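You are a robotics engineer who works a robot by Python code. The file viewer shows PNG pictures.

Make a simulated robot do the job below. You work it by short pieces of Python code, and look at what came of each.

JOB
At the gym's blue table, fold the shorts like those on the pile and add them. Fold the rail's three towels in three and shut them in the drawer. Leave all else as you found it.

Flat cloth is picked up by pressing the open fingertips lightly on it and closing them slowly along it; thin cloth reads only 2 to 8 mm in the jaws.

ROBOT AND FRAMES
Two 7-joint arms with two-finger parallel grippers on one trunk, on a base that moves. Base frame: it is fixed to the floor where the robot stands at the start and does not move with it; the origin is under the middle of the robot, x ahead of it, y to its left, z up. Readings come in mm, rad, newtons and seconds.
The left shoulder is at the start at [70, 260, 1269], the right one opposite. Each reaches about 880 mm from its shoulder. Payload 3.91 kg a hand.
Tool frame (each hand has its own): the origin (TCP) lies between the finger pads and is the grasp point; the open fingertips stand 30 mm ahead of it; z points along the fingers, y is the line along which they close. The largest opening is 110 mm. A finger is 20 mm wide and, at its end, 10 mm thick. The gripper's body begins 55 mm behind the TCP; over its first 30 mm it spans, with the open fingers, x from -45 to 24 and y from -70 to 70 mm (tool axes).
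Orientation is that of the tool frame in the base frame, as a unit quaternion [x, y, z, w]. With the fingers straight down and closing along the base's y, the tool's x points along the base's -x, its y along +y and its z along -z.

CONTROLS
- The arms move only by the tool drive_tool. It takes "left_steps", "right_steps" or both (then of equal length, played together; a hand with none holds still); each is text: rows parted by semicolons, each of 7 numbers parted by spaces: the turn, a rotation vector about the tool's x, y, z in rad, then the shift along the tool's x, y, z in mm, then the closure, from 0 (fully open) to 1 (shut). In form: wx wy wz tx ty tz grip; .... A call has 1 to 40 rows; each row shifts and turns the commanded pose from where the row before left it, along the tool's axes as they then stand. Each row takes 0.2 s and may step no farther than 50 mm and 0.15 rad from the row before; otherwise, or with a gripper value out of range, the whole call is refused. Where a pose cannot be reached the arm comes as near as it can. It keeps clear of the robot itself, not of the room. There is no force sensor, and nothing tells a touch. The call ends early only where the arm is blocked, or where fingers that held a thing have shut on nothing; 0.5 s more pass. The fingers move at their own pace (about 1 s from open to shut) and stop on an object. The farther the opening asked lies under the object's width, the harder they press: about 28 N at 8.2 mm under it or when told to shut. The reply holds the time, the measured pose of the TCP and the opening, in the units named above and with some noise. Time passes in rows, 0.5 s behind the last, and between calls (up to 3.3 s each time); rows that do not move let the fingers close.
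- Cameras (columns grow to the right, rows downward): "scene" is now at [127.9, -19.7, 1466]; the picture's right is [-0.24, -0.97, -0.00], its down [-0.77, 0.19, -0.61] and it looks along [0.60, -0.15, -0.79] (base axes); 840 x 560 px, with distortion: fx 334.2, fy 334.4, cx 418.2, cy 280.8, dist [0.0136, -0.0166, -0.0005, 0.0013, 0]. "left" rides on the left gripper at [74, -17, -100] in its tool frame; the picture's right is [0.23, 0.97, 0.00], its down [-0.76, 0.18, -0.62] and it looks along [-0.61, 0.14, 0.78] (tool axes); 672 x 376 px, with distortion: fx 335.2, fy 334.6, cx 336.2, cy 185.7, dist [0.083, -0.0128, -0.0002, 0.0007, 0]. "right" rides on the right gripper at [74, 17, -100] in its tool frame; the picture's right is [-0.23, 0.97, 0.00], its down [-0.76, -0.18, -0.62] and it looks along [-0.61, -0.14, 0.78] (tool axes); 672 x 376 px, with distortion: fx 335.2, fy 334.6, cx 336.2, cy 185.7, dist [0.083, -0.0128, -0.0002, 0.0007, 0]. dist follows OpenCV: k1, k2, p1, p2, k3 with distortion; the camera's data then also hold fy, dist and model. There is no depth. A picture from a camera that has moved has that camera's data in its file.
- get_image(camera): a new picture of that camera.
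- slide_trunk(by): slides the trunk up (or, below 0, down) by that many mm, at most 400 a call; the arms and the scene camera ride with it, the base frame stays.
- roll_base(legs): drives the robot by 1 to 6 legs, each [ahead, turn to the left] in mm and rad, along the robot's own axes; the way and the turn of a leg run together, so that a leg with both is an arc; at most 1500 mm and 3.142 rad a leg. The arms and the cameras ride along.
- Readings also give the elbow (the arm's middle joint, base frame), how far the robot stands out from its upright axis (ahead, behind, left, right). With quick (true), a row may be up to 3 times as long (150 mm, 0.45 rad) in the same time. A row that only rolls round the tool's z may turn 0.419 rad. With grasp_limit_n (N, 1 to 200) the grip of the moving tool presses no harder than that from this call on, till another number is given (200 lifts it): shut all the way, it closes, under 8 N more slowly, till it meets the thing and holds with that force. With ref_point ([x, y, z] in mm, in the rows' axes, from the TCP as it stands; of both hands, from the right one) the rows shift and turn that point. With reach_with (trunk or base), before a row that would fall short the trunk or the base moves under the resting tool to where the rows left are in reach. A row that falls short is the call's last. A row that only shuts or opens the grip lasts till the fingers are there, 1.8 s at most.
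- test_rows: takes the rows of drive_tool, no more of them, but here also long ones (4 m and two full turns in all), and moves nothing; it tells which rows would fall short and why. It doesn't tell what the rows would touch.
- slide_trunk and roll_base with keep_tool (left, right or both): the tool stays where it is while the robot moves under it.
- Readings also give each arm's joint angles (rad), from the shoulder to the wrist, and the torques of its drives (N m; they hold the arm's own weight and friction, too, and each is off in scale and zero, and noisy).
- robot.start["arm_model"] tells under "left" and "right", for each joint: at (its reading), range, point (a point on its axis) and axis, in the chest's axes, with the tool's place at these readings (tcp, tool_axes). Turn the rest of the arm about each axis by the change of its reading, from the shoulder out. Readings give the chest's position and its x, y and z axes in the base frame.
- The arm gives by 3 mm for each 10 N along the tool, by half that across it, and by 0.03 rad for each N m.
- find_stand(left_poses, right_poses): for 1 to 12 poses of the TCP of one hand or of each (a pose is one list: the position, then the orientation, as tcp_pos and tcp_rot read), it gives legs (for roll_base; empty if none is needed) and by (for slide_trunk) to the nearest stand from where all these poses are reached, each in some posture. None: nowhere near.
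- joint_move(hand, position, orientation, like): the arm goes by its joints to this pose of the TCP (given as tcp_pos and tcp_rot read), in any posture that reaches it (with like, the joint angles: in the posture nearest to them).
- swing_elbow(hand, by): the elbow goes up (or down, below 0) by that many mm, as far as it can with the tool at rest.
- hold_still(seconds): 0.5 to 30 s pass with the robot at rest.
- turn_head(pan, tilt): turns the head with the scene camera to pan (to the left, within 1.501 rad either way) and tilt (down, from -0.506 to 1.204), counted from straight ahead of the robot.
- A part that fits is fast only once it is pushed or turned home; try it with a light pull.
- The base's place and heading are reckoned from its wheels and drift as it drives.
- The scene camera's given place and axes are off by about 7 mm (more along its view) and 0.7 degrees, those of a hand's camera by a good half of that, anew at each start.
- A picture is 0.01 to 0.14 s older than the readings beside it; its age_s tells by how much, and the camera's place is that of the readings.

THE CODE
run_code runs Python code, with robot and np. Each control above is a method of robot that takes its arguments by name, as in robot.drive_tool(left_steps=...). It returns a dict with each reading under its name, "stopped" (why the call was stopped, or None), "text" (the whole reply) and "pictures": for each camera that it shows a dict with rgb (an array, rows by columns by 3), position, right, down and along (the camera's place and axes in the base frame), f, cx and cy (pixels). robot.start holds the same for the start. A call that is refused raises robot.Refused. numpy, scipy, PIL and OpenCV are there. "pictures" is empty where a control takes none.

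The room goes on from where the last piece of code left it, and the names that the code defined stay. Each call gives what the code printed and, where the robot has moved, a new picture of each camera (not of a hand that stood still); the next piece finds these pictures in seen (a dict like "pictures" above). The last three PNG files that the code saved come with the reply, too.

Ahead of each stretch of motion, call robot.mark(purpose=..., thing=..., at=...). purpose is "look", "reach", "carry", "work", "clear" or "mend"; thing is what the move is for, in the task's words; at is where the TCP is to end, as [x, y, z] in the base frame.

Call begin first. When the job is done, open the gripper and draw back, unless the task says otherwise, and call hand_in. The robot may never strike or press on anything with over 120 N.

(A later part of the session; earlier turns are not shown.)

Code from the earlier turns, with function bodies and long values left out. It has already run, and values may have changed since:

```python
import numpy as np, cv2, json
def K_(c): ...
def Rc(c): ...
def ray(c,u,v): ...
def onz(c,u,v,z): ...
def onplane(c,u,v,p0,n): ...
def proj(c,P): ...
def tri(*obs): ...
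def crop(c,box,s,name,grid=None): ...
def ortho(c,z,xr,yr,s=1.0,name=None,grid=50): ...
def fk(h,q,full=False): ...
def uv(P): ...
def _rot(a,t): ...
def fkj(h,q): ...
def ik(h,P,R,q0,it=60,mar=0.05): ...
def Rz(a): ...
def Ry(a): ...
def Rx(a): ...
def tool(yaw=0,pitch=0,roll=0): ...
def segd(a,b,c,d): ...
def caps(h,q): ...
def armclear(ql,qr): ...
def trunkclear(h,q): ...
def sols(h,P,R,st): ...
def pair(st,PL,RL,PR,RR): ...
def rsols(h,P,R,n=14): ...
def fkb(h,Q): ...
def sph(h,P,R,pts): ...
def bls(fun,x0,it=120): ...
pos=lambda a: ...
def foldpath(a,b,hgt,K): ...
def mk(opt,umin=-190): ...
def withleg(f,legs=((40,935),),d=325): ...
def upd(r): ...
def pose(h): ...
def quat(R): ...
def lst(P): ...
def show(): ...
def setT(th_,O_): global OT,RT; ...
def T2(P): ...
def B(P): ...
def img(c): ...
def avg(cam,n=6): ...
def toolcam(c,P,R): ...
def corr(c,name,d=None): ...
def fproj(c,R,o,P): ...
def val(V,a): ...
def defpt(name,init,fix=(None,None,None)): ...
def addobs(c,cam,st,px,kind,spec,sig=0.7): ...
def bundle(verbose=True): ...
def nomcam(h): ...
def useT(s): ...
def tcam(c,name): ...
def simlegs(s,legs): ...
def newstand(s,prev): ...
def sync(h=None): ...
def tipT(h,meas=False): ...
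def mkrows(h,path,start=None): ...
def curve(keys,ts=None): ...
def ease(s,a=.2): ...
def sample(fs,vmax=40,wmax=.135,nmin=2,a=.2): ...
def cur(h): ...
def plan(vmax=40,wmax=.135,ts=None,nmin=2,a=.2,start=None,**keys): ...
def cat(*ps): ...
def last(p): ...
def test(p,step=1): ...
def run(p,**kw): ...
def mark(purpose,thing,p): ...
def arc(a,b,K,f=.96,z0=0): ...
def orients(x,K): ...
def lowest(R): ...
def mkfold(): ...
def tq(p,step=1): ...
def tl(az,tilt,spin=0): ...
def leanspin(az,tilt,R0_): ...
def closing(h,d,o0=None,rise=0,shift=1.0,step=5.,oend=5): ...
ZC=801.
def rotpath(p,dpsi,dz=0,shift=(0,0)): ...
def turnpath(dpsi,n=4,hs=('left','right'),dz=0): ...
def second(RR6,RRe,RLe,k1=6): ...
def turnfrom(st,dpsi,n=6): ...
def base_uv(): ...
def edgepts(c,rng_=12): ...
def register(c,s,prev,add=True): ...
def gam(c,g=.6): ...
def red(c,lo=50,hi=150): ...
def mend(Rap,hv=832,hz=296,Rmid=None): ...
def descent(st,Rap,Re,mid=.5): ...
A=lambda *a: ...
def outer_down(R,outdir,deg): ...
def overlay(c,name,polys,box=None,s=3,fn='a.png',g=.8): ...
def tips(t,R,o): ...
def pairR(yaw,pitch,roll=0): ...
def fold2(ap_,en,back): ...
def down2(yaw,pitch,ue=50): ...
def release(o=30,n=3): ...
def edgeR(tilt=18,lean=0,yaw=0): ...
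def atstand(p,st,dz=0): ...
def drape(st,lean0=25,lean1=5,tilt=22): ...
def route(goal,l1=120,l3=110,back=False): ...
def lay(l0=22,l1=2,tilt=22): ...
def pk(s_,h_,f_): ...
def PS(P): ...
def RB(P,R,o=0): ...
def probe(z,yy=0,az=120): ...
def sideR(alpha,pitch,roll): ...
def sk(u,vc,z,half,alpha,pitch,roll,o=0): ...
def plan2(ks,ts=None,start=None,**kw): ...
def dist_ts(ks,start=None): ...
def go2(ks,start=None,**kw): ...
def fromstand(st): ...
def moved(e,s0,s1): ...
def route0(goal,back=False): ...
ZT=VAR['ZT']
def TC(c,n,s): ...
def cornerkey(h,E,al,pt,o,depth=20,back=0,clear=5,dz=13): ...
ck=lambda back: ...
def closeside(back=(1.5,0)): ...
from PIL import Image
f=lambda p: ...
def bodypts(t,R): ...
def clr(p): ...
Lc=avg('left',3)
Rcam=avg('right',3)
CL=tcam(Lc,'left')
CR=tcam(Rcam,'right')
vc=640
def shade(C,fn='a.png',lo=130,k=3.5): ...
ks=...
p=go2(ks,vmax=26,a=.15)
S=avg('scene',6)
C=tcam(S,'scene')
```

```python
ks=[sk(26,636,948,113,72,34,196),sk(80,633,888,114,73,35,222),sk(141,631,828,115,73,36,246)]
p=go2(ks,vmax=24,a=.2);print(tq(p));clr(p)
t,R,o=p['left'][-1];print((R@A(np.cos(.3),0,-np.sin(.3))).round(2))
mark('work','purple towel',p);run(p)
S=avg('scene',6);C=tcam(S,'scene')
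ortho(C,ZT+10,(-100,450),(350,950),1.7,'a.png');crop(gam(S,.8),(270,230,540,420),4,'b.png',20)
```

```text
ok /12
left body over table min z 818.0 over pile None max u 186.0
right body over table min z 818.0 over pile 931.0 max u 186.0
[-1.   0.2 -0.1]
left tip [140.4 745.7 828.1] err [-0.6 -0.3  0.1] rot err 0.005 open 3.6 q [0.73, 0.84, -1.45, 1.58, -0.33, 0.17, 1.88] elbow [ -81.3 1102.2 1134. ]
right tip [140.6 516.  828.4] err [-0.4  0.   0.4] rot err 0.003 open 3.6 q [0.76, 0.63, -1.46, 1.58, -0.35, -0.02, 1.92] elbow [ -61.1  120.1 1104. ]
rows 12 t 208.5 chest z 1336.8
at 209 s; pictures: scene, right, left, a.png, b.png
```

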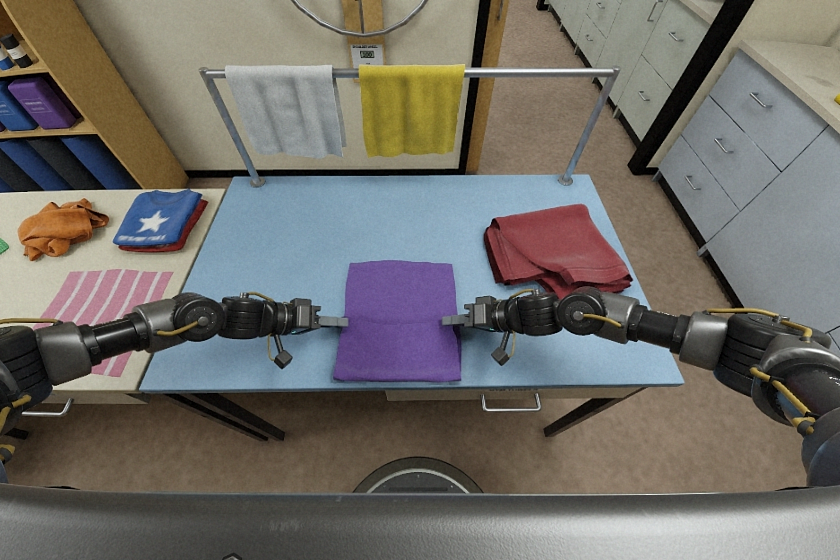

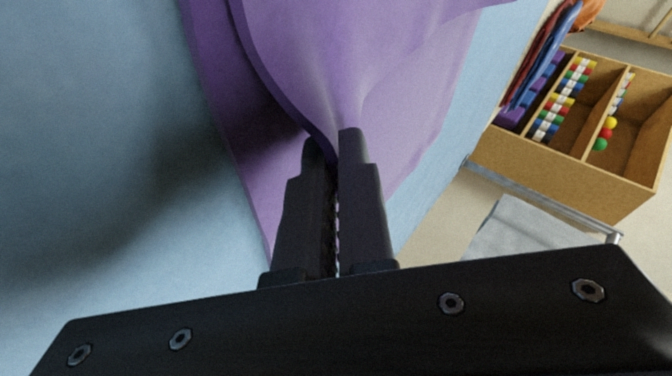

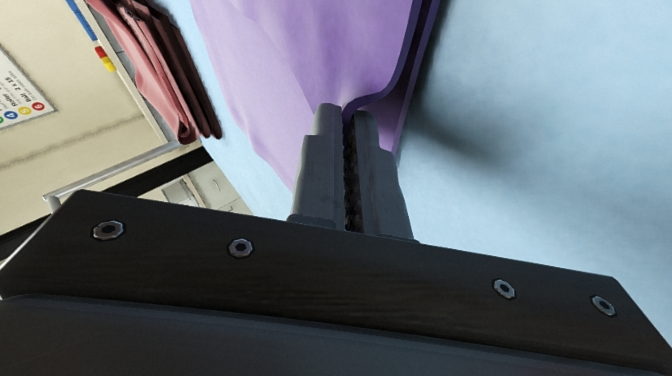

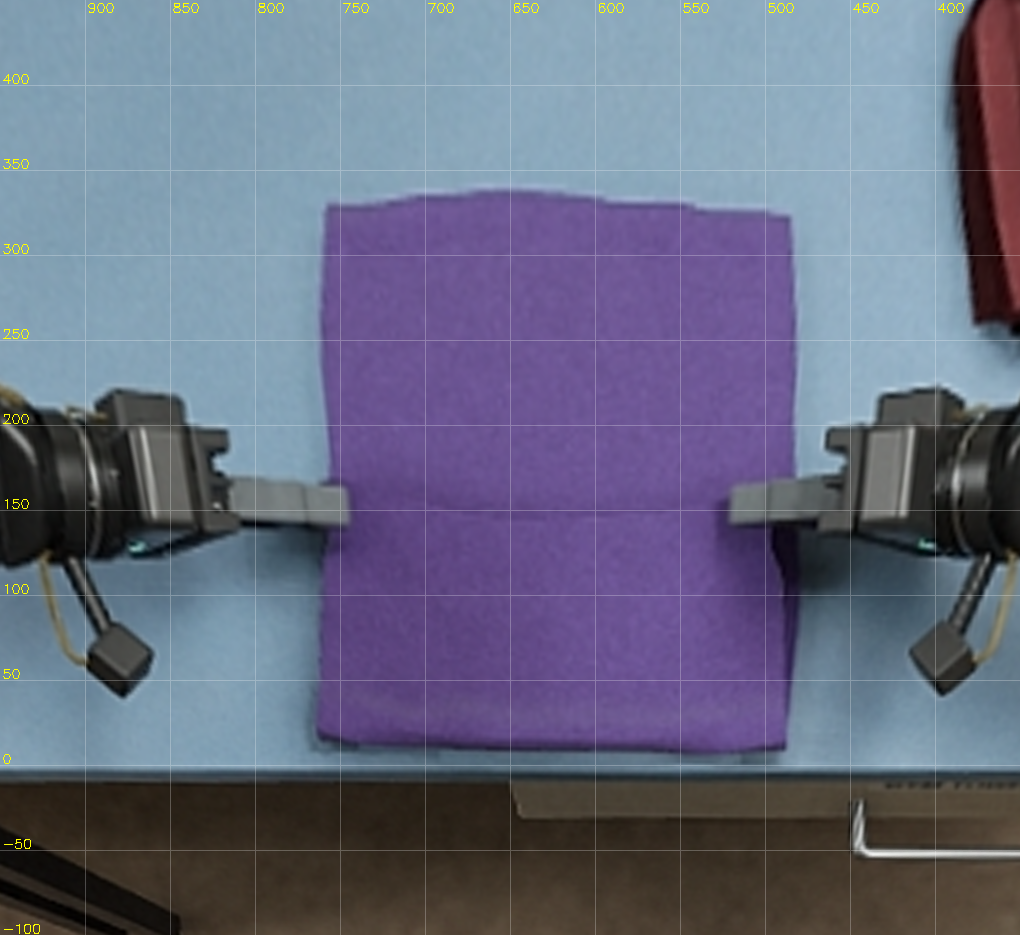

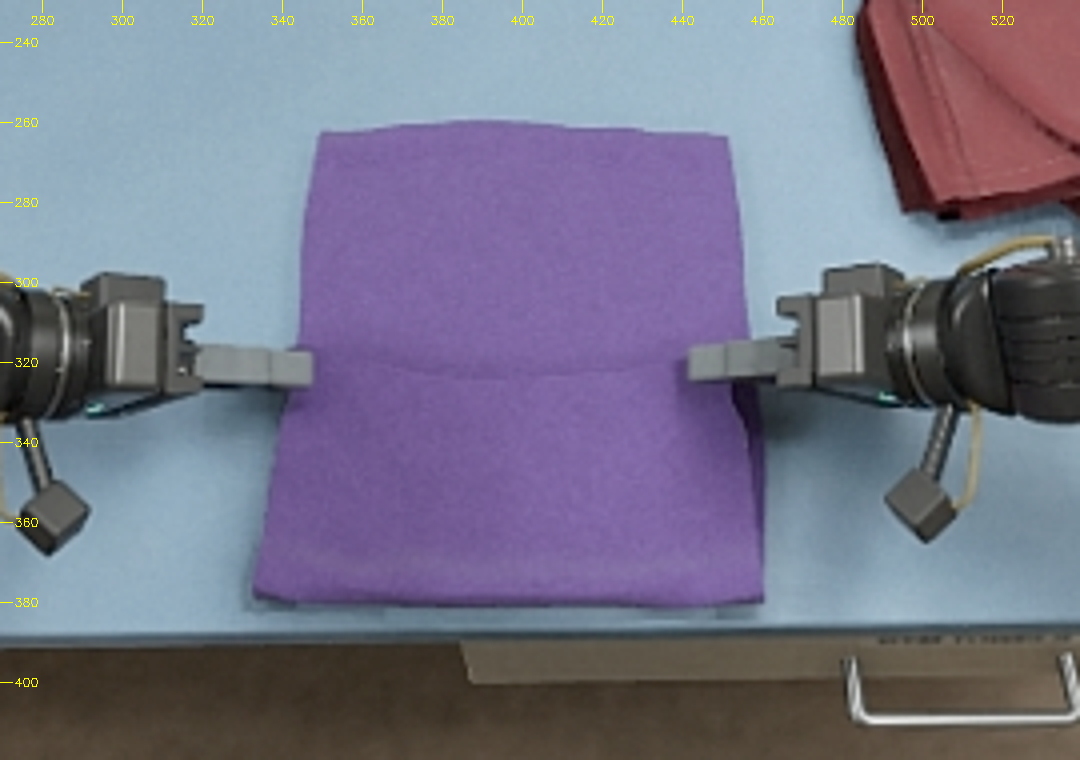

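```python
for px in((349.3,262.3),(451,263.3)): print(onz(C,*px,ZT+6))
def pinchkeys(EL,ER,tilt=16,o=42,out=7,ins=22,dz=0,yaw=0):
    """EL/ER: far corners; closing along u, outer finger beyond the hem"""
    ks=[]
    for E,R,sg in zip((EL,ER),edgeR(tilt,0,yaw),(1,-1)):
        R=outer_down(R,(1,0,0),4)
        ks.append((A(E[0]+out-o/2,E[1]-sg*ins,ZC+lowest(R)+1.5+dz),R,o))
    return tuple(ks)
def ek(u,vl,vr,z,tilt,lean,o=0,yaw=0):
    a,b=edgeR(tilt,lean,yaw);return (A(u,vl,z),a,o),(A(u,vr,z),b,o)
EL=A(333,759,0);ER=A(326,486,0)
s0={h:cur(h) for h in('left','right')}
rel={h:[(s0[h][0]+A(du,0,dz),s0[h][1],o) for du,dz,o in((3,0,0),(7,0,0),(7,0,14),(7,1,22),(7,1,24))] for h in s0}
k1=tuple((rel[h][-1][0]-48*s0[h][1][:,2]+A(4,0,-8),s0[h][1],26) for h in('left','right'))
a,b=sideR(82,58,210);k2=((A(250,775,890),a,36),(A(245,475,890),b,36))
k3=pinchkeys(EL,ER,dz=32)
p1=go2([k1,k2,k3],start=last(rel));p=cat(rel,p1);print(len(p['left']),tq(p));clr(p)
p2=go2([pinchkeys(EL,ER,dz=-4),ek(290,738,507,820,16,0),ek(175,738,507,930,18,25),ek(55,738,507,835,20,52)],start=last(p));print(tq(cat(p,p2),2));clr(p2)
```

```text
[333.4 760.  801.1]
[327.  485.8 801.1]
26 right hand would fall short: row 26 (row 26: joint 3 at its end (1 is at the shoulder); short by 4.0 mm and 0.017 rad; another posture of the arm reac /26
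left body over table min z 818.0 over pile None max u 397.0
right body over table min z 818.0 over pile 841.0 max u 390.0
right hand would fall short: row 14, 15 (row 14: joint 3 at its end (1 is at the shoulder); short by 12.0 mm and 0.017 rad; another posture of the arm /21
left body over table min z 876.0 over pile None max u 397.0
right body over table min z 876.0 over pile 886.0 max u 390.0
at 209 s; pictures: scene
```

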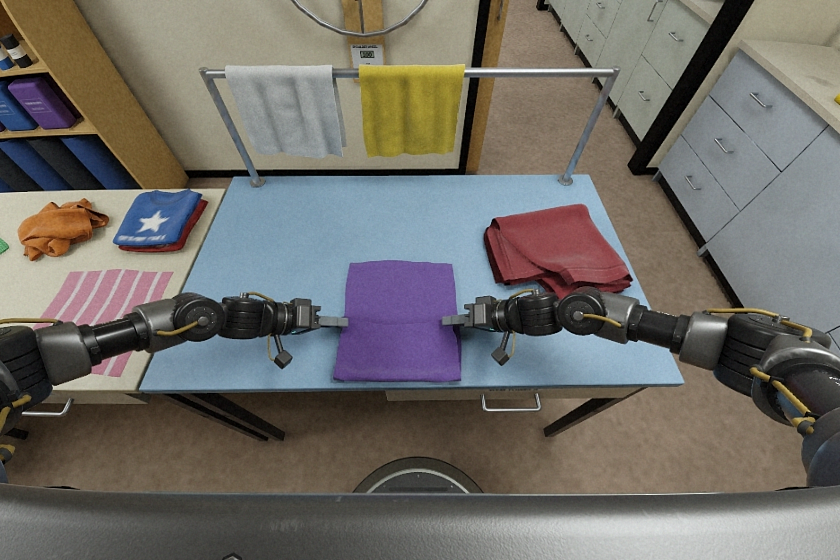

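```python
a,b=sideR(80,52,222);k2=((A(150,778,895),a,34),(A(148,480,895),b,34))
p1=go2([k1,k2],start=last(rel));pa=cat(rel,p1);print(tq(pa));clr(pa)
b0=base_uv()
for d in(70,90,110):
    st=(b0[0]+d,b0[1],b0[2]);e=moved(last(pa),b0,st)
    pb=go2([pinchkeys(EL,ER,dz=32),pinchkeys(EL,ER,dz=-4),ek(290,738,507,820,16,0),ek(175,738,507,930,18,25),ek(55,738,507,835,20,52)],start=e)
    print(d,tq(cat(pa,atstand(pb,st)),2));clr(pb)
```

```text
ok /16
left body over table min z 818.0 over pile None max u 220.0
right body over table min z 818.0 over pile 841.0 max u 218.0
70 right hand would fall short: row 21 (row 21: the arm can't take that pose from this posture; short by 52.0 mm and 0.14 rad; another posture of the arm /23
left body over table min z 878.0 over pile None max u 397.0
right body over table min z 878.0 over pile 889.0 max u 390.0
90 ok /23
left body over table min z 878.0 over pile None max u 397.0
right body over table min z 878.0 over pile 889.0 max u 390.0
110 right hand would fall short: row 20, 21, 22, 23 (row 20: the arm can't take that pose from this posture; short by 16.0 mm and 0.052 rad; another postu /23
left body over table min z 878.0 over pile None max u 397.0
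right body over table min z 878.0 over pile 889.0 max u 390.0
at 209 s; pictures: scene
```

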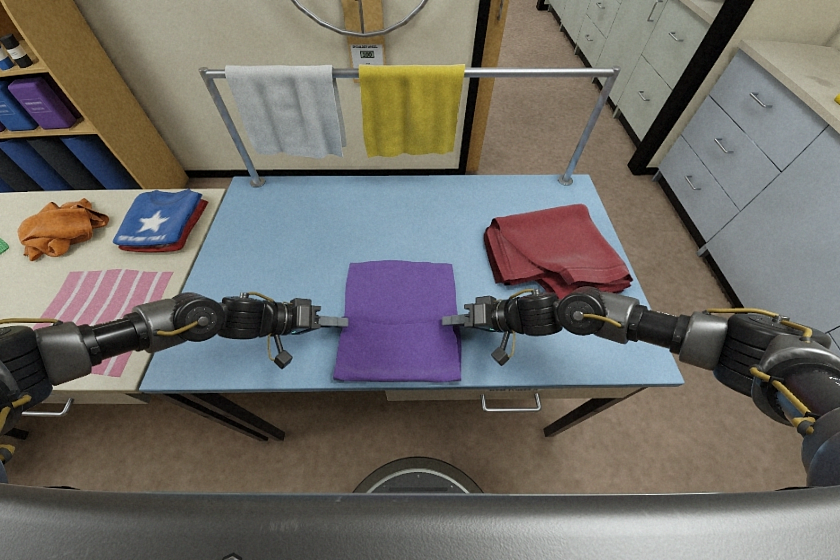

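```python
for d in(40,60,80):
  for tilt,lean in((20,40),(30,42),(35,50),(25,32)):
    st=(b0[0]+d,b0[1],b0[2]);e=moved(last(pa),b0,st)
    pb=go2([pinchkeys(EL,ER,tilt=20,dz=32),pinchkeys(EL,ER,tilt=20,dz=-4),ek(290,738,507,820,20,0),ek(175,738,507,930,(20+tilt)/2,lean/2),ek(55,738,507,835,tilt,lean),ek(10,760,485,885,tilt,lean)],start=e)
    print(d,tilt,lean,tq(cat(pa,atstand(pb,st)),2)[:110])
```

```text
40 20 40 ok /24
40 30 42 ok /24
40 35 50 ok /24
40 25 32 ok /24
60 20 40 ok /24
60 30 42 ok /24
60 35 50 ok /24
60 25 32 ok /24
80 20 40 ok /24
80 30 42 ok /24
80 35 50 ok /24
80 25 32 ok /24
at 209 s; pictures: scene
```

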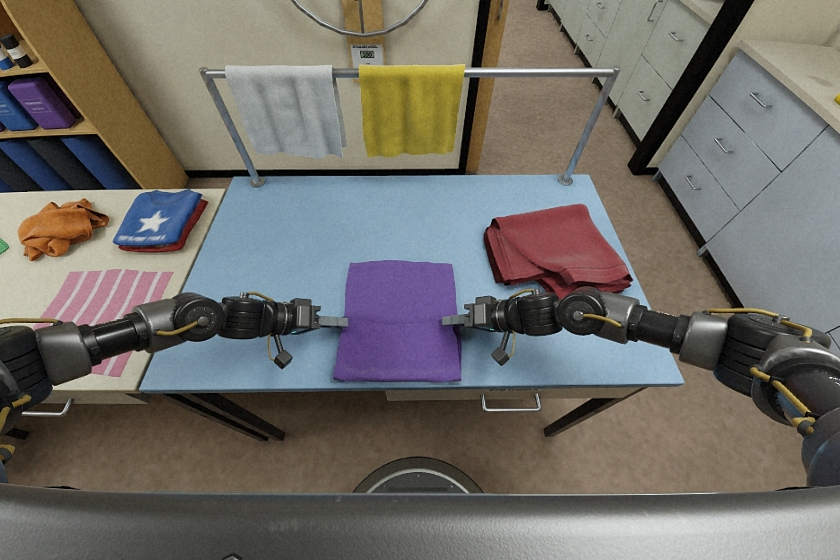

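```python
mark('clear','purple towel',pa);run(pa)
robot.mark(purpose='reach',thing='purple towel',at=lst(B(A(312,508,835))))
r=upd(robot.roll_base(legs=[[62,0.019]]));S=avg('scene',5);register(S,'s11','s10');sync()
C=tcam(S,'scene');ortho(C,ZT+6,(-50,450),(350,950),1.7,'a.png');crop(gam(S,.8),(270,230,540,440),4,'b.png',20)
```

```text
left tip [149.9 778.2 894.7] err [-0.1  0.2 -0.3] rot err 0.004 open 33.3 q [1.06, 0.89, -1.55, 1.74, -0.7, 0.04, 1.62] elbow [ -36.8 1114.6 1212. ]
right tip [147.1 479.8 895.1] err [-0.9 -0.2  0.1] rot err 0.005 open 32.6 q [1.09, 0.66, -1.57, 1.74, -0.72, -0.11, 1.74] elbow [  -3.8  109.5 1191. ]
rows 16 t 212.5 chest z 1338.0
reg s11 [-20.44, 602.13, -492.0] {'F': (31, -0.27), 'B': (36, 0.27), 'R': (12, 0.18), 'L': (18, -0.19)} base [-287.5  584.6   -0. ]
at 214 s; pictures: scene, right, left, a.png, b.png
```

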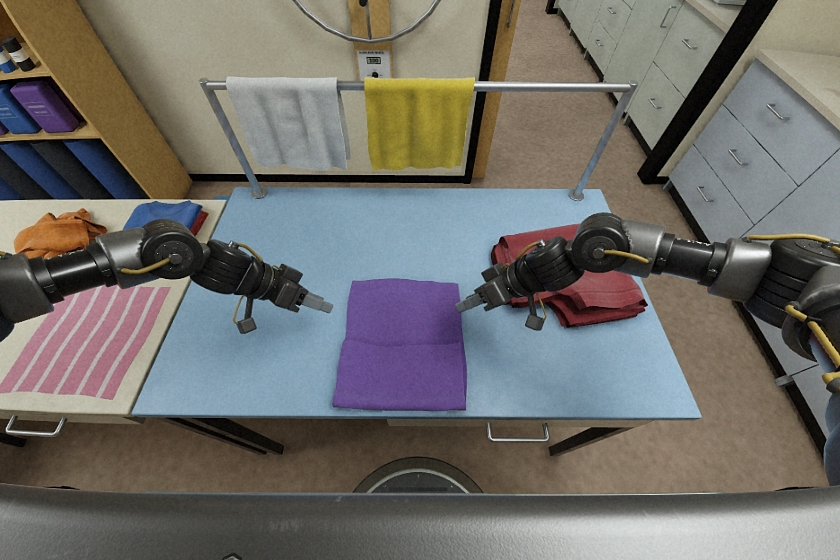

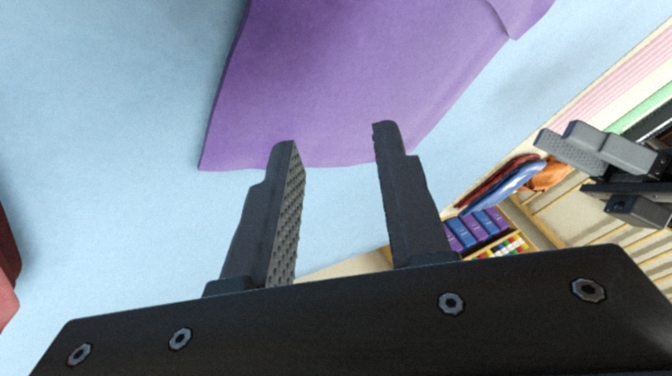

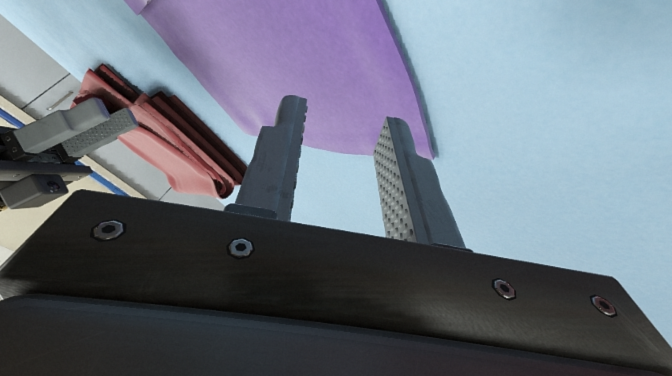

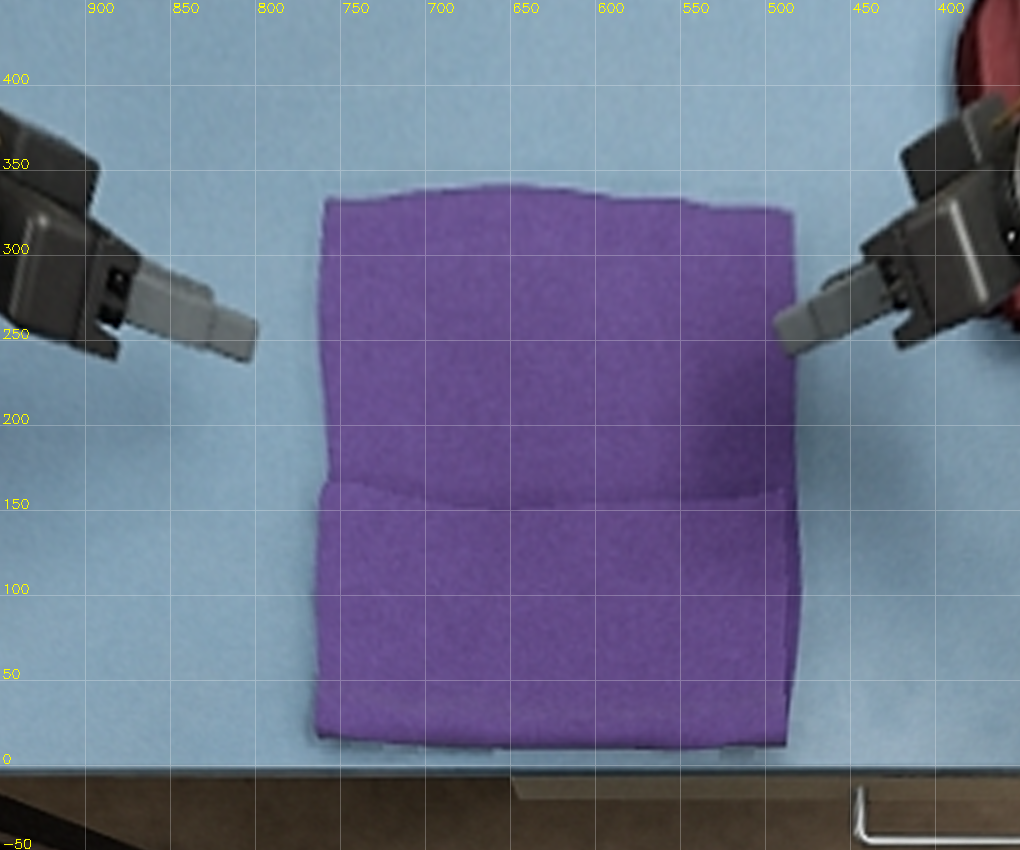

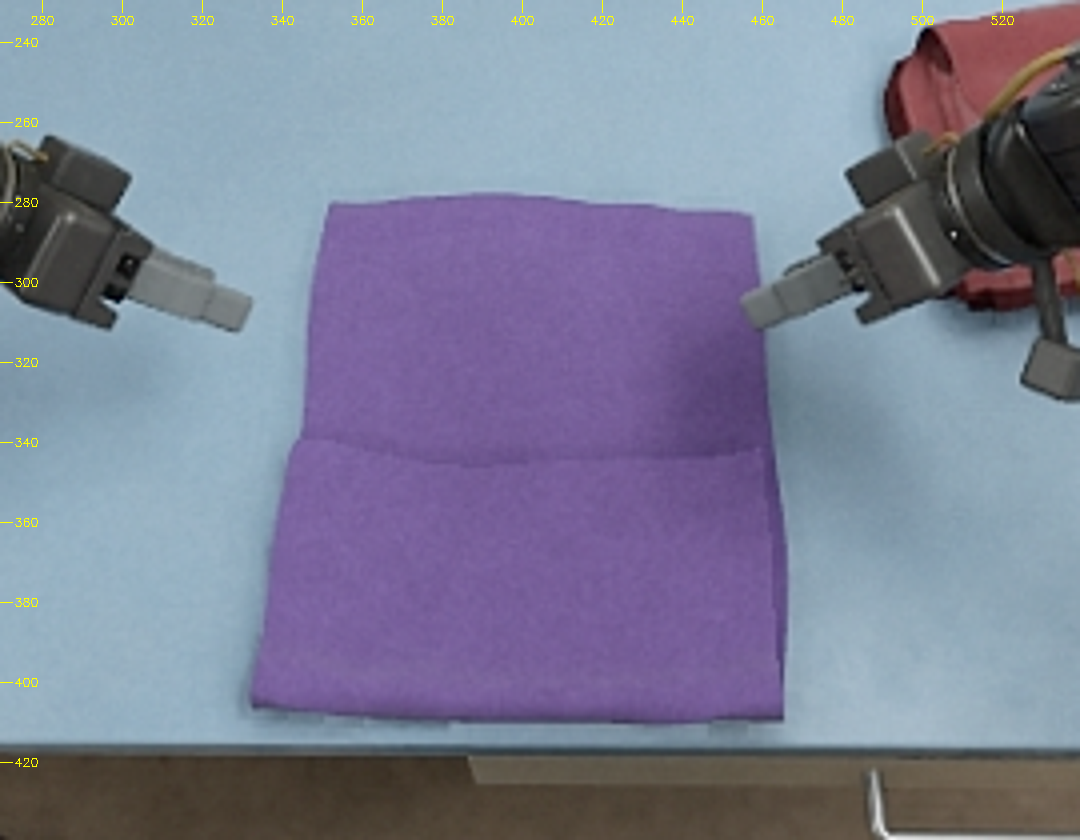

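```python
Lc=avg('left',3);Rcam=avg('right',3);CL=tcam(Lc,'left');CR=tcam(Rcam,'right')
print(tri((C,351.8,280.3),(CL,434,157.5)),tri((C,457,283),(CR,199,169)))
print(onz(C,351.8,280.3,801),onz(CL,434,157.5,801),onz(C,457,283,801),onz(CR,199,169,801))
crop(gam(Lc,.8),(390,120,470,190),8,'a.png',10);crop(gam(Rcam,.8),(170,130,250,200),8,'b.png',10)
```

```text
(array([331.5, 759.1, 804.5]), [0.9, 0.9]) (array([324.8, 485.5, 803.9]), [0.4, 0.4])
[332.9 759.4 801. ] [337.  756.4 801. ] [326.3 485.3 801. ] [328.8 487.2 801. ]
at 214 s; pictures: a.png, b.png
```

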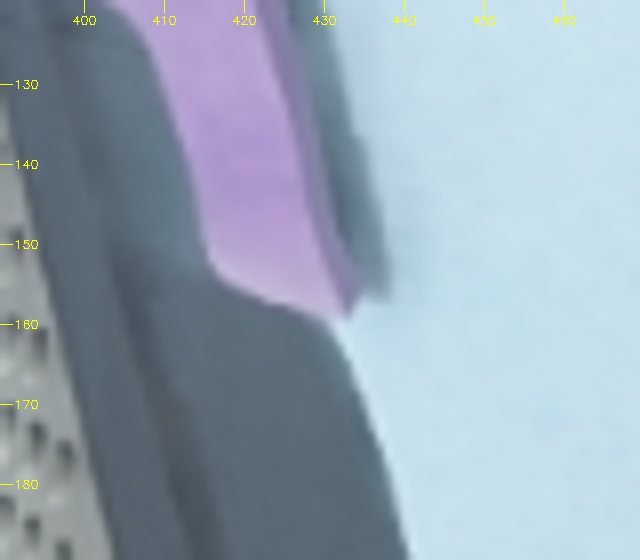

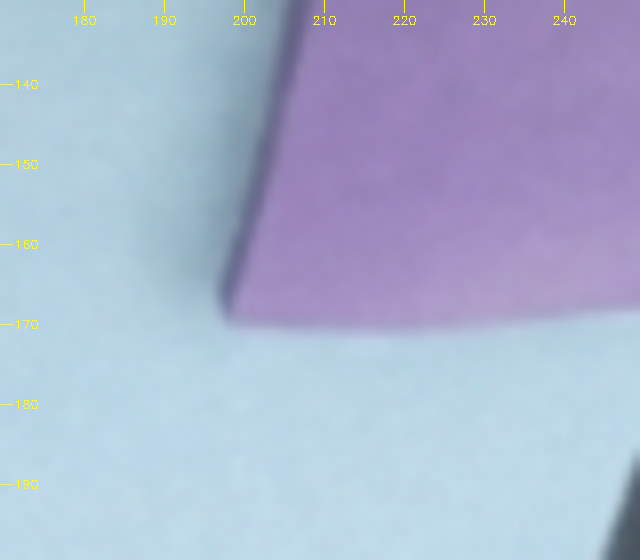

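```python
EL=A(332,759,0);ER=A(326.5,485.5,0)
p=go2([pinchkeys(EL,ER,tilt=18,dz=28),pinchkeys(EL,ER,tilt=18,dz=-3.5)],a=.3);print(tq(p));clr(p)
mark('reach','purple towel',p);run(p)
Lc=avg('left',2);Rcam=avg('right',2)
Image.fromarray(np.vstack([gam(Lc,.8)['rgb'],gam(Rcam,.8)['rgb']])).save('a.png')
```

```text
ok /17
left body over table min z 870.0 over pile None max u 396.0
right body over table min z 870.0 over pile 878.0 max u 391.0
left tip [319.4 736.5 804.8] err [ 1.4 -0.5  2.7] rot err 0.006 open 42.1 q [1.24, 0.2, -1.95, 0.75, -0.89, 0.37, 0.68] elbow [ 137.  892. 1205.]
right tip [314.1 507.6 805.4] err [1.6 0.1 3.3] rot err 0.007 open 41.4 q [1.24, 0.06, -1.98, 0.71, -0.86, 0.36, 0.8] elbow [ 139.6  329.5 1203. ]
rows 17 t 218.0 chest z 1338.3
at 218 s; pictures: scene, right, left, a.png
```

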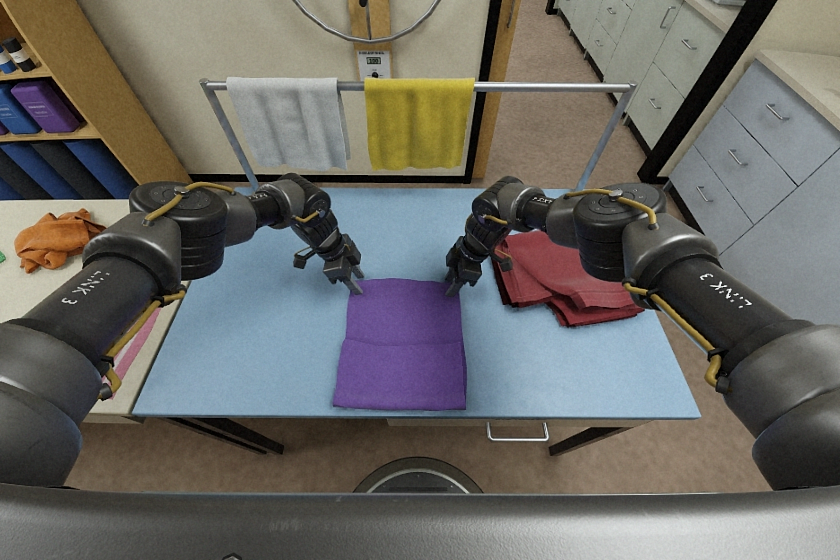

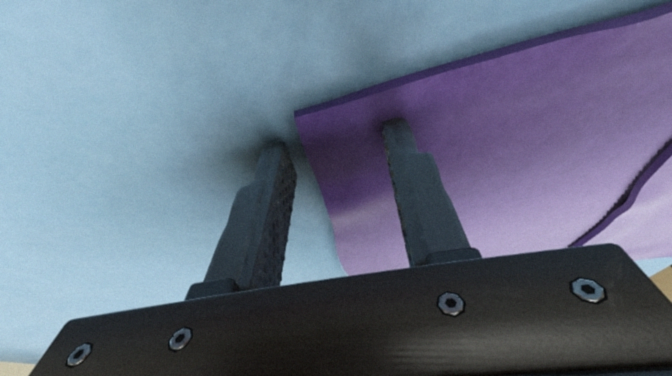

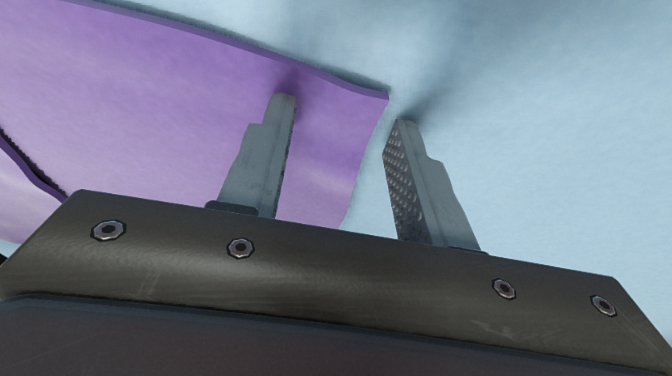

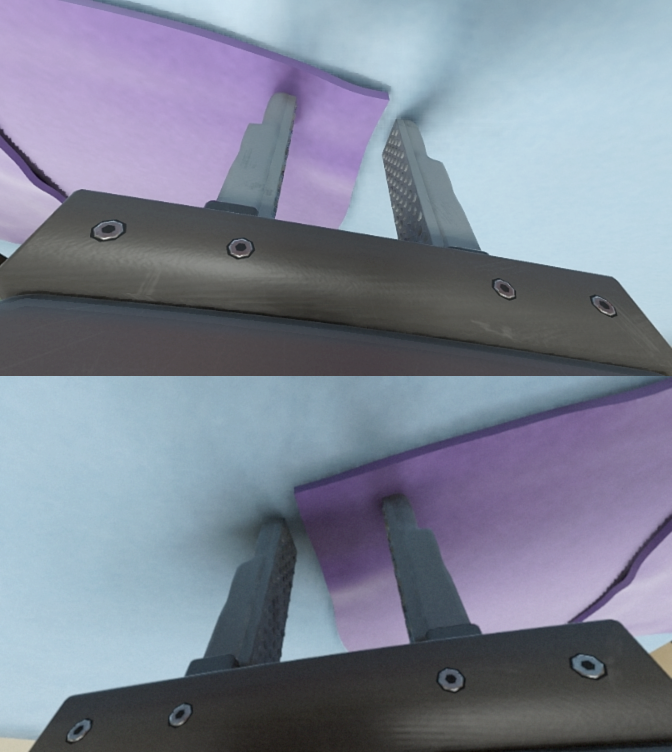

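```python
p={h:closing(h,(-1,0,0),rise=1.5) for h in('left','right')}
mark('reach','purple towel',p);run(p)
Lc=avg('left',2);Rcam=avg('right',2)
crop(gam(Lc,.7),(200,20,480,260),3,'a.png');crop(gam(Rcam,.7),(200,30,480,270),3,'b.png')
```

```text
left tip [301.8 736.8 805.7] err [ 2.2 -0.2  0.8] rot err 0.003 open 6.3 q [1.24, 0.27, -1.9, 0.91, -0.89, 0.28, 0.72] elbow [ 133.9  917.5 1207. ]
right tip [295.7 507.8 806.1] err [1.7 0.3 1.3] rot err 0.002 open 4.4 q [1.24, 0.13, -1.93, 0.87, -0.87, 0.26, 0.84] elbow [ 139.5  303.9 1205. ]
rows 9 t 220.2 chest z 1338.0
at 220 s; pictures: scene, right, left, a.png, b.png
```

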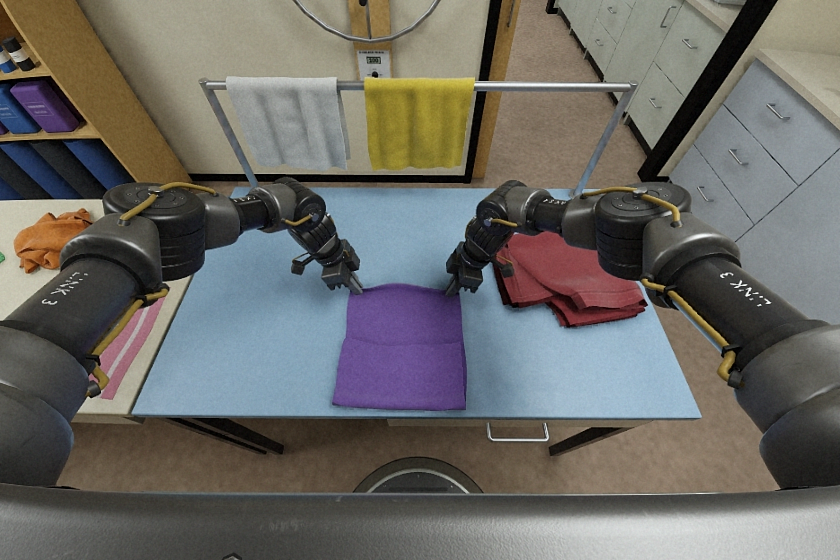

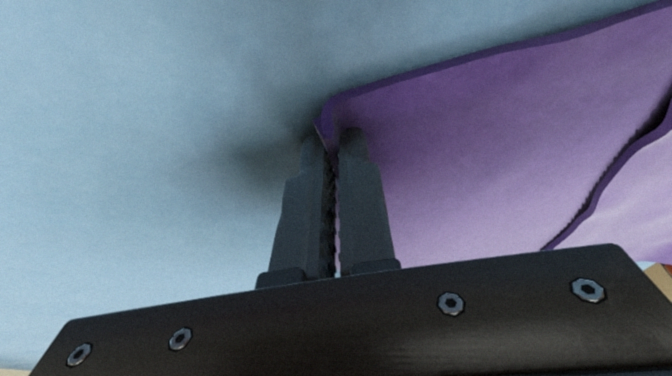

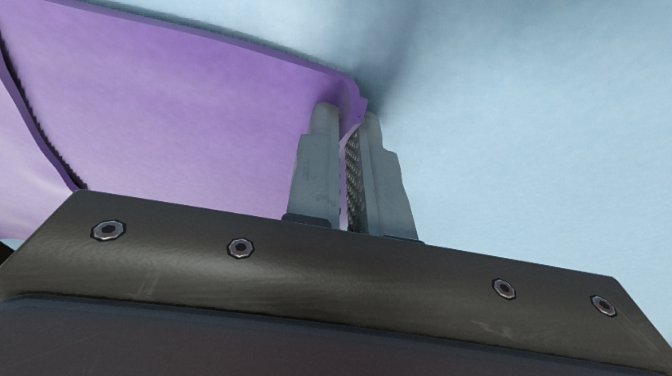

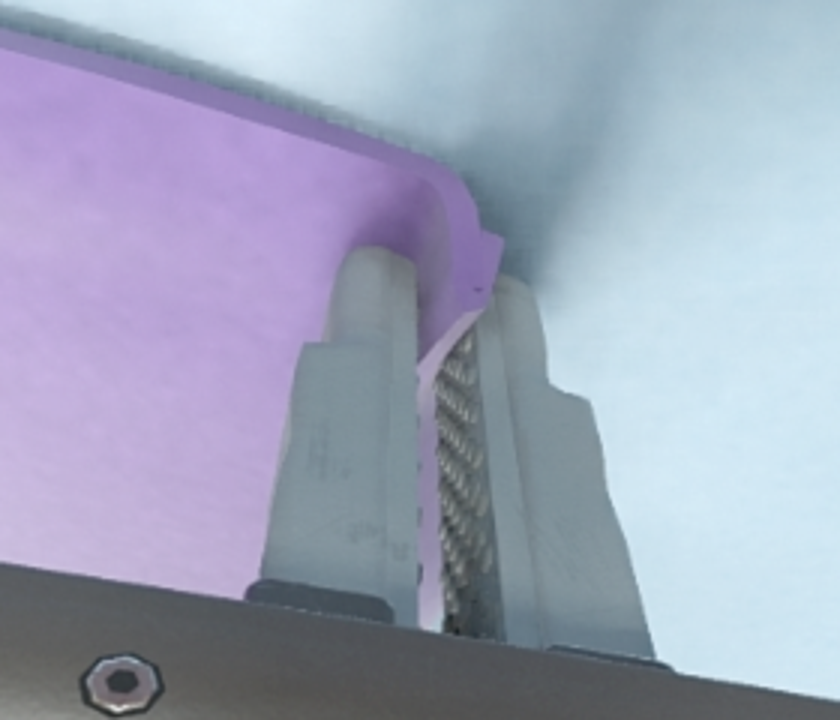

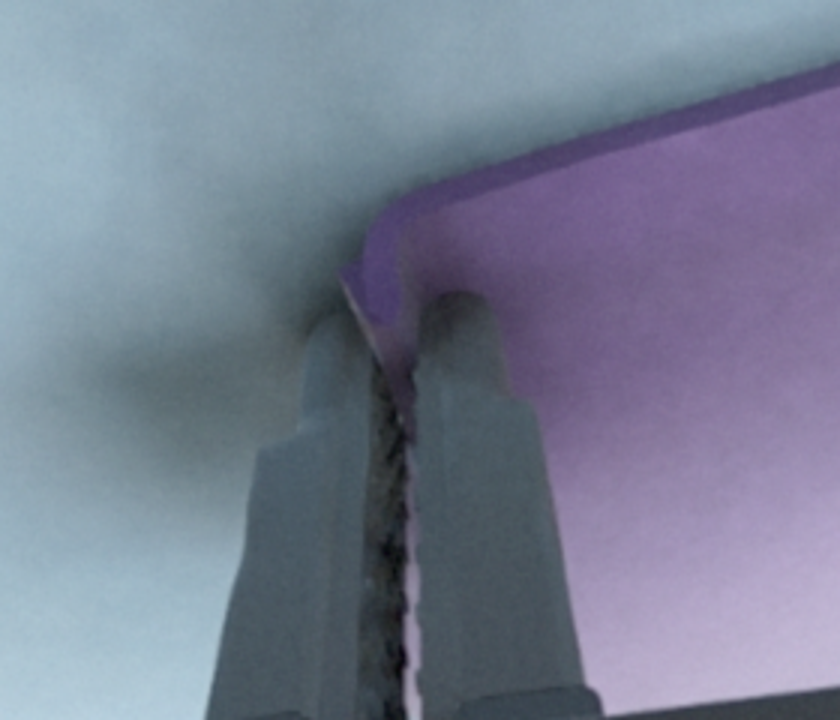

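```python
def ek2(ul,ur,vl,vr,z,tilt,lean,o=0):
    a,b=edgeR(tilt,lean,0);return (A(ul,vl,z),a,o),(A(ur,vr,z),b,o)
ks=[ek2(268,262,738,507,843,18,3),ek2(180,175,739,507,920,21,20),ek2(118,114,740,507,892,25,34),ek2(60,56,741,507,834,28,44)]
p=go2(ks,vmax=26);print(tq(p));clr(p)
mark('work','purple towel',p);run(p)
S=avg('scene',5);C=tcam(S,'scene');ortho(C,ZT+18,(-80,350),(380,900),2,'a.png');crop(gam(S,.8),(280,280,520,450),4.5,'b.png',20)
```

```text
ok /19
left body over table min z 858.0 over pile None max u 375.0
right body over table min z 858.0 over pile 884.0 max u 370.0
left tip [ 60.3 741.1 832.8] err [ 0.3  0.1 -1.2] rot err 0.007 open 4.0 q [0.4, 0.87, -1.77, 2.13, 0.66, -0.64, -0.56] elbow [-116.1 1115.7 1091. ]
right tip [ 57.2 507.5 833.1] err [ 1.2  0.5 -0.9] rot err 0.005 open 4.0 q [0.46, 0.64, -1.9, 2.09, 0.87, -0.8, -0.69] elbow [ -82.3  123.  1046. ]
rows 19 t 224.4 chest z 1338.2
at 224 s; pictures: scene, right, left, a.png, b.png
```

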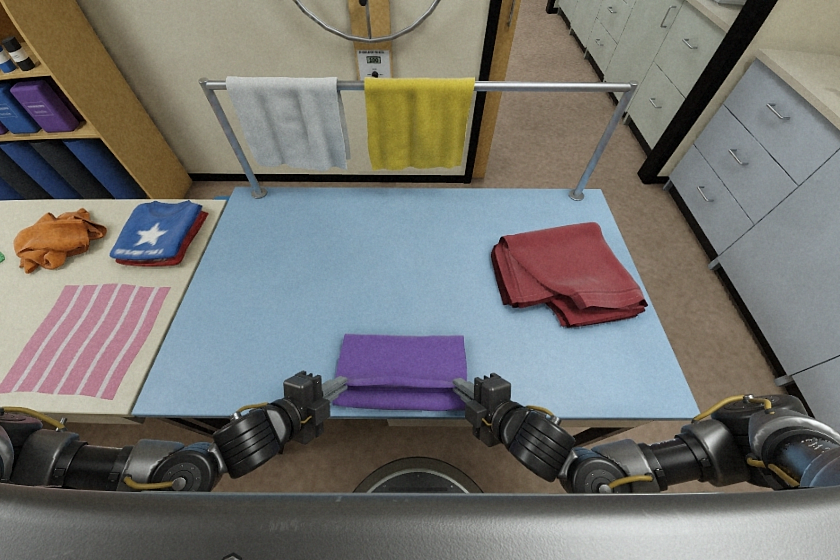

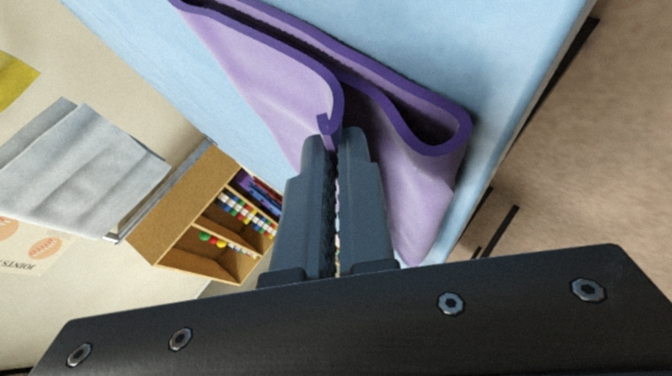

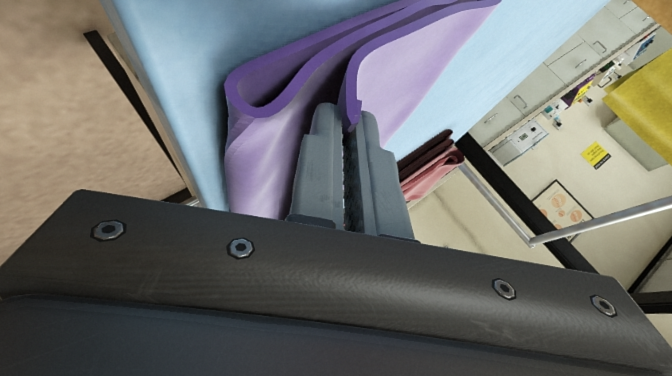

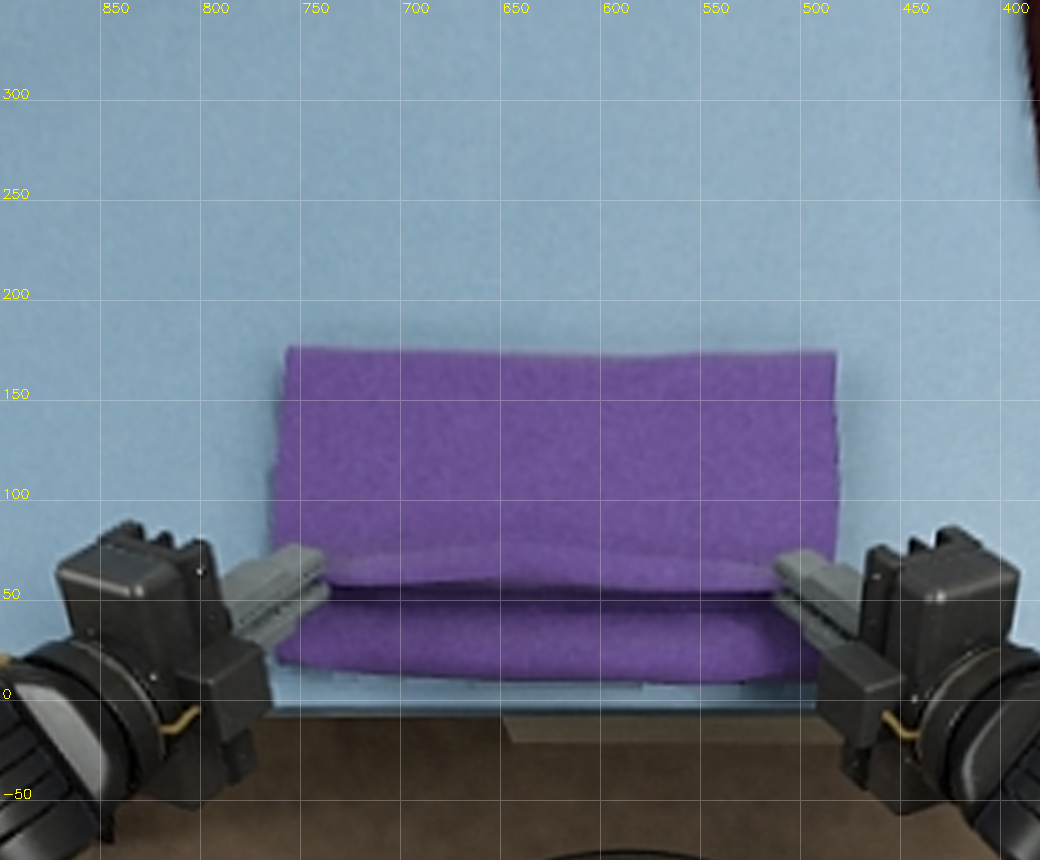

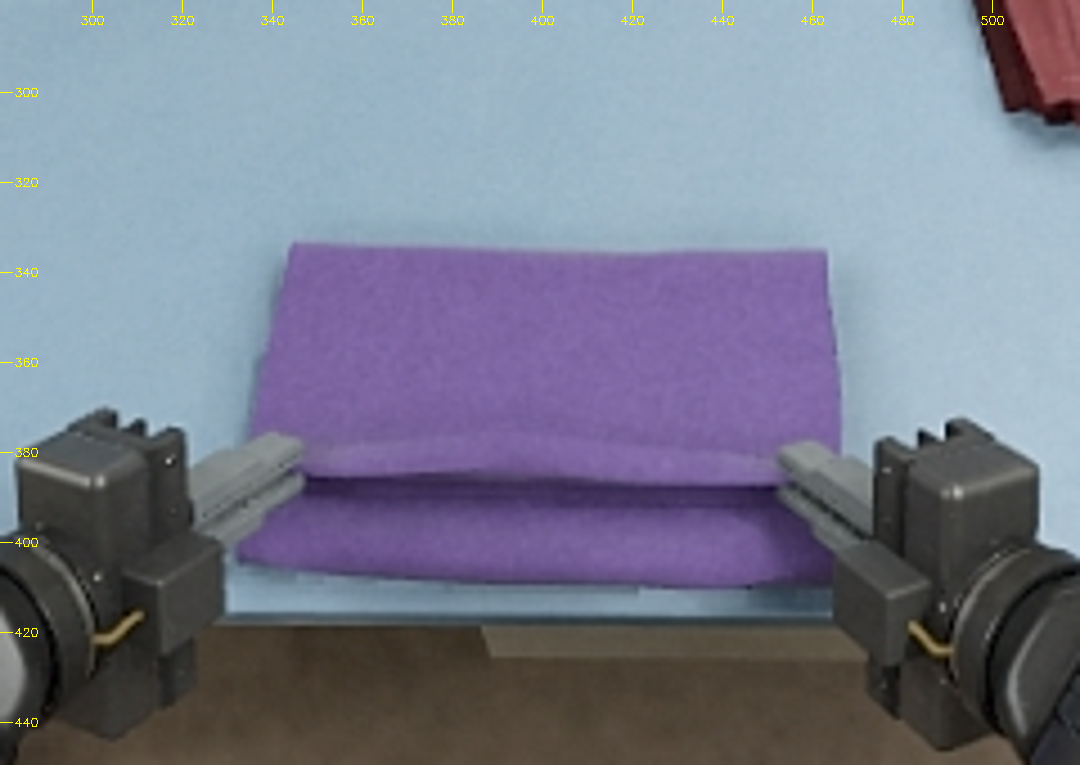

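```python
def relkeys(du=-8,dz=3,o=28):
    out={}
    for h in('left','right'):
        t,R,_=cur(h);y=R[:,1]*np.sign(R[2,1]);t1=t+A(du,0,dz)
        out[h]=[((t+t1)/2,R,0),(t1,R,0)]+[(t1+y*(x-4)/2*.7,R,x) for x in(14,22,o)]
    return out
p=relkeys();mark('clear','purple towel',p);run(p)
```

```text
left tip [ 59.4 741.5 842.1] err [ 1.3  0.5 -0.7] rot err 0.003 open 28.1 q [0.42, 0.88, -1.8, 2.16, 0.69, -0.65, -0.59] elbow [-113.7 1117.7 1094. ]
right tip [ 55.1 507.7 842.3] err [ 1.   0.7 -0.5] rot err 0.007 open 28.1 q [0.45, 0.64, -1.89, 2.13, 0.88, -0.82, -0.73] elbow [ -83.8  121.4 1045. ]
rows 5 t 225.7 chest z 1337.9
at 226 s; pictures: scene, right, left
```

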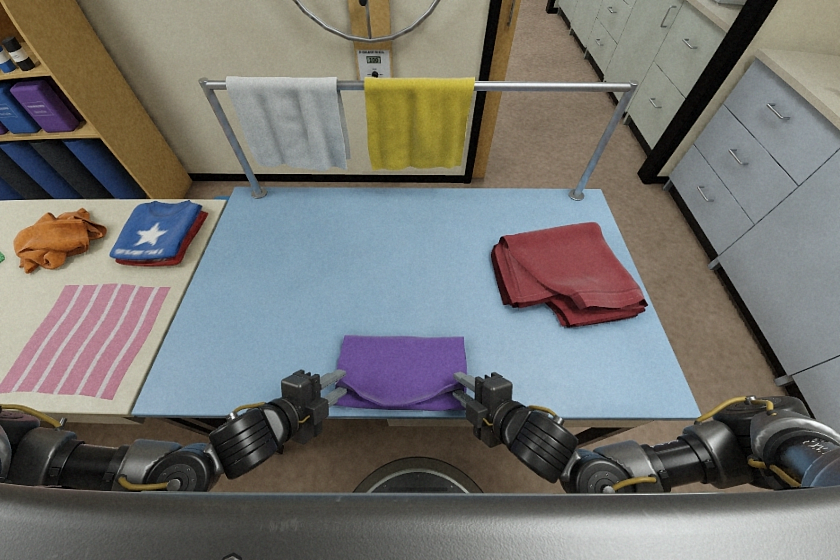

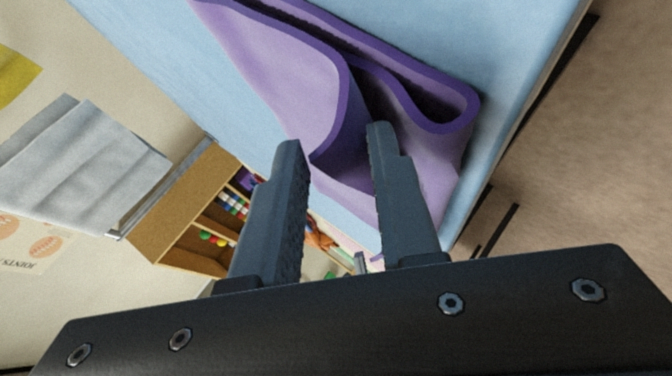

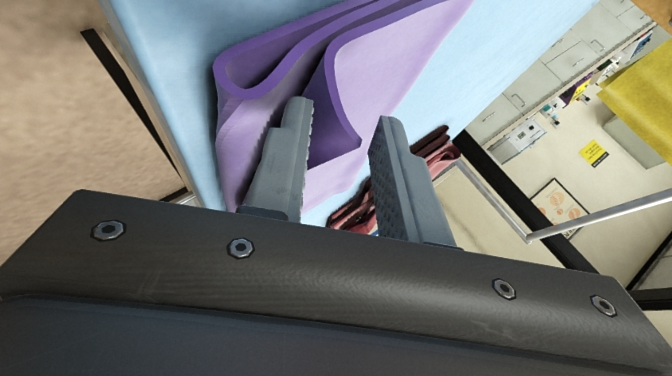

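```python
s0={h:cur(h) for h in('left','right')};b0=base_uv()
k1=tuple((s0[h][0]-30*s0[h][1][:,2]+A(-16,0,4),s0[h][1],30) for h in('left','right'))
k2=sk(90,610,965,165,50,42,95,34);k3=sk(270,594,1010,165,48,32,45,34)
pa=go2([k1,k2,k3]);print(len(pa['left']),tq(pa));clr(pa)
EYL=A(645,722,906);EYR=A(651,466,912)
def ck(EL,ER,al,pt,back,o=32,depth=21,clear=6.5): return cornerkey('left',EL,al,pt,o,depth=depth,back=back,clear=clear),cornerkey('right',ER,al,pt,o,depth=depth,back=back,clear=clear)
for u0 in(-150,-125):
    st=(u0,b0[1],0);e=moved(last(pa),b0,st);vy=594;vc=668
    ks=[ck(EYL,EYR,46,20,55),ck(EYL,EYR,46,20,0),sk(595,vy,950,111,44,18,22),sk(535,vy,1085,110,49,20,88),sk(520,vy+10,1240,109,52,20,150),sk(385,vy+30,1440,109,55,18,160)]
    pb=go2(ks,start=e);print(u0,len(pb['left']),tq(cat(pa,atstand(pb,st)),2))
    ks=[sk(605,vc,1305,112,53,19,175),sk(542,vc,1268,112,57,22,180),sk(412,vc,1141,112,63,27,180),sk(259,vc,988,112,70,33,184),sk(223,vc,948,113,72,34,196),sk(277,vc,888,114,73,35,222),sk(345,vc,828,115,73,36,246)]
    pc=go2(ks,start=last(pb));print(tq(cat(pa,atstand(cat(pb,pc),st)),3));clr(pc)
    a,b=sideR(80,52,222);ks=[sk(350,vc,895,149,80,52,222,34),pinchkeys(A(530,vc+130,0),A(530,vc-146,0),tilt=18,dz=-3),ek2(377,377,vc+108,vc-124,920,21,20),ek2(255,255,vc+108,vc-124,834,28,44)]
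    pd=go2(ks,start=last(pc));print(tq(cat(pa,atstand(cat(pb,pc,pd),st)),4));clr(pd)
```

```text
20 ok /20
left body over table min z 912.0 over pile None max u 292.0
right body over table min z 912.0 over pile 986.0 max u 292.0
-150 52 ok /36
ok /37
left body over table min z 818.0 over pile None max u 618.0
right body over table min z 818.0 over pile 855.0 max u 618.0
left hand would fall short: row 33 (row 33: joint 3 at its end (1 is at the shoulder); short by 11.0 mm and 0.035 rad; another posture of the arm reac /37
left body over table min z 820.0 over pile None max u 595.0
right body over table min z 820.0 over pile 846.0 max u 595.0
-125 52 ok /36
ok /37
left body over table min z 818.0 over pile None max u 618.0
right body over table min z 818.0 over pile 855.0 max u 618.0
right hand would fall short: row 35, 36, 37 (row 35: the arm would meet the robot's body; short by 115.0 mm and 0.279 rad; another posture of the arm  /37
left body over table min z 820.0 over pile None max u 595.0
right body over table min z 820.0 over pile 846.0 max u 595.0
at 226 s; pictures: scene
```

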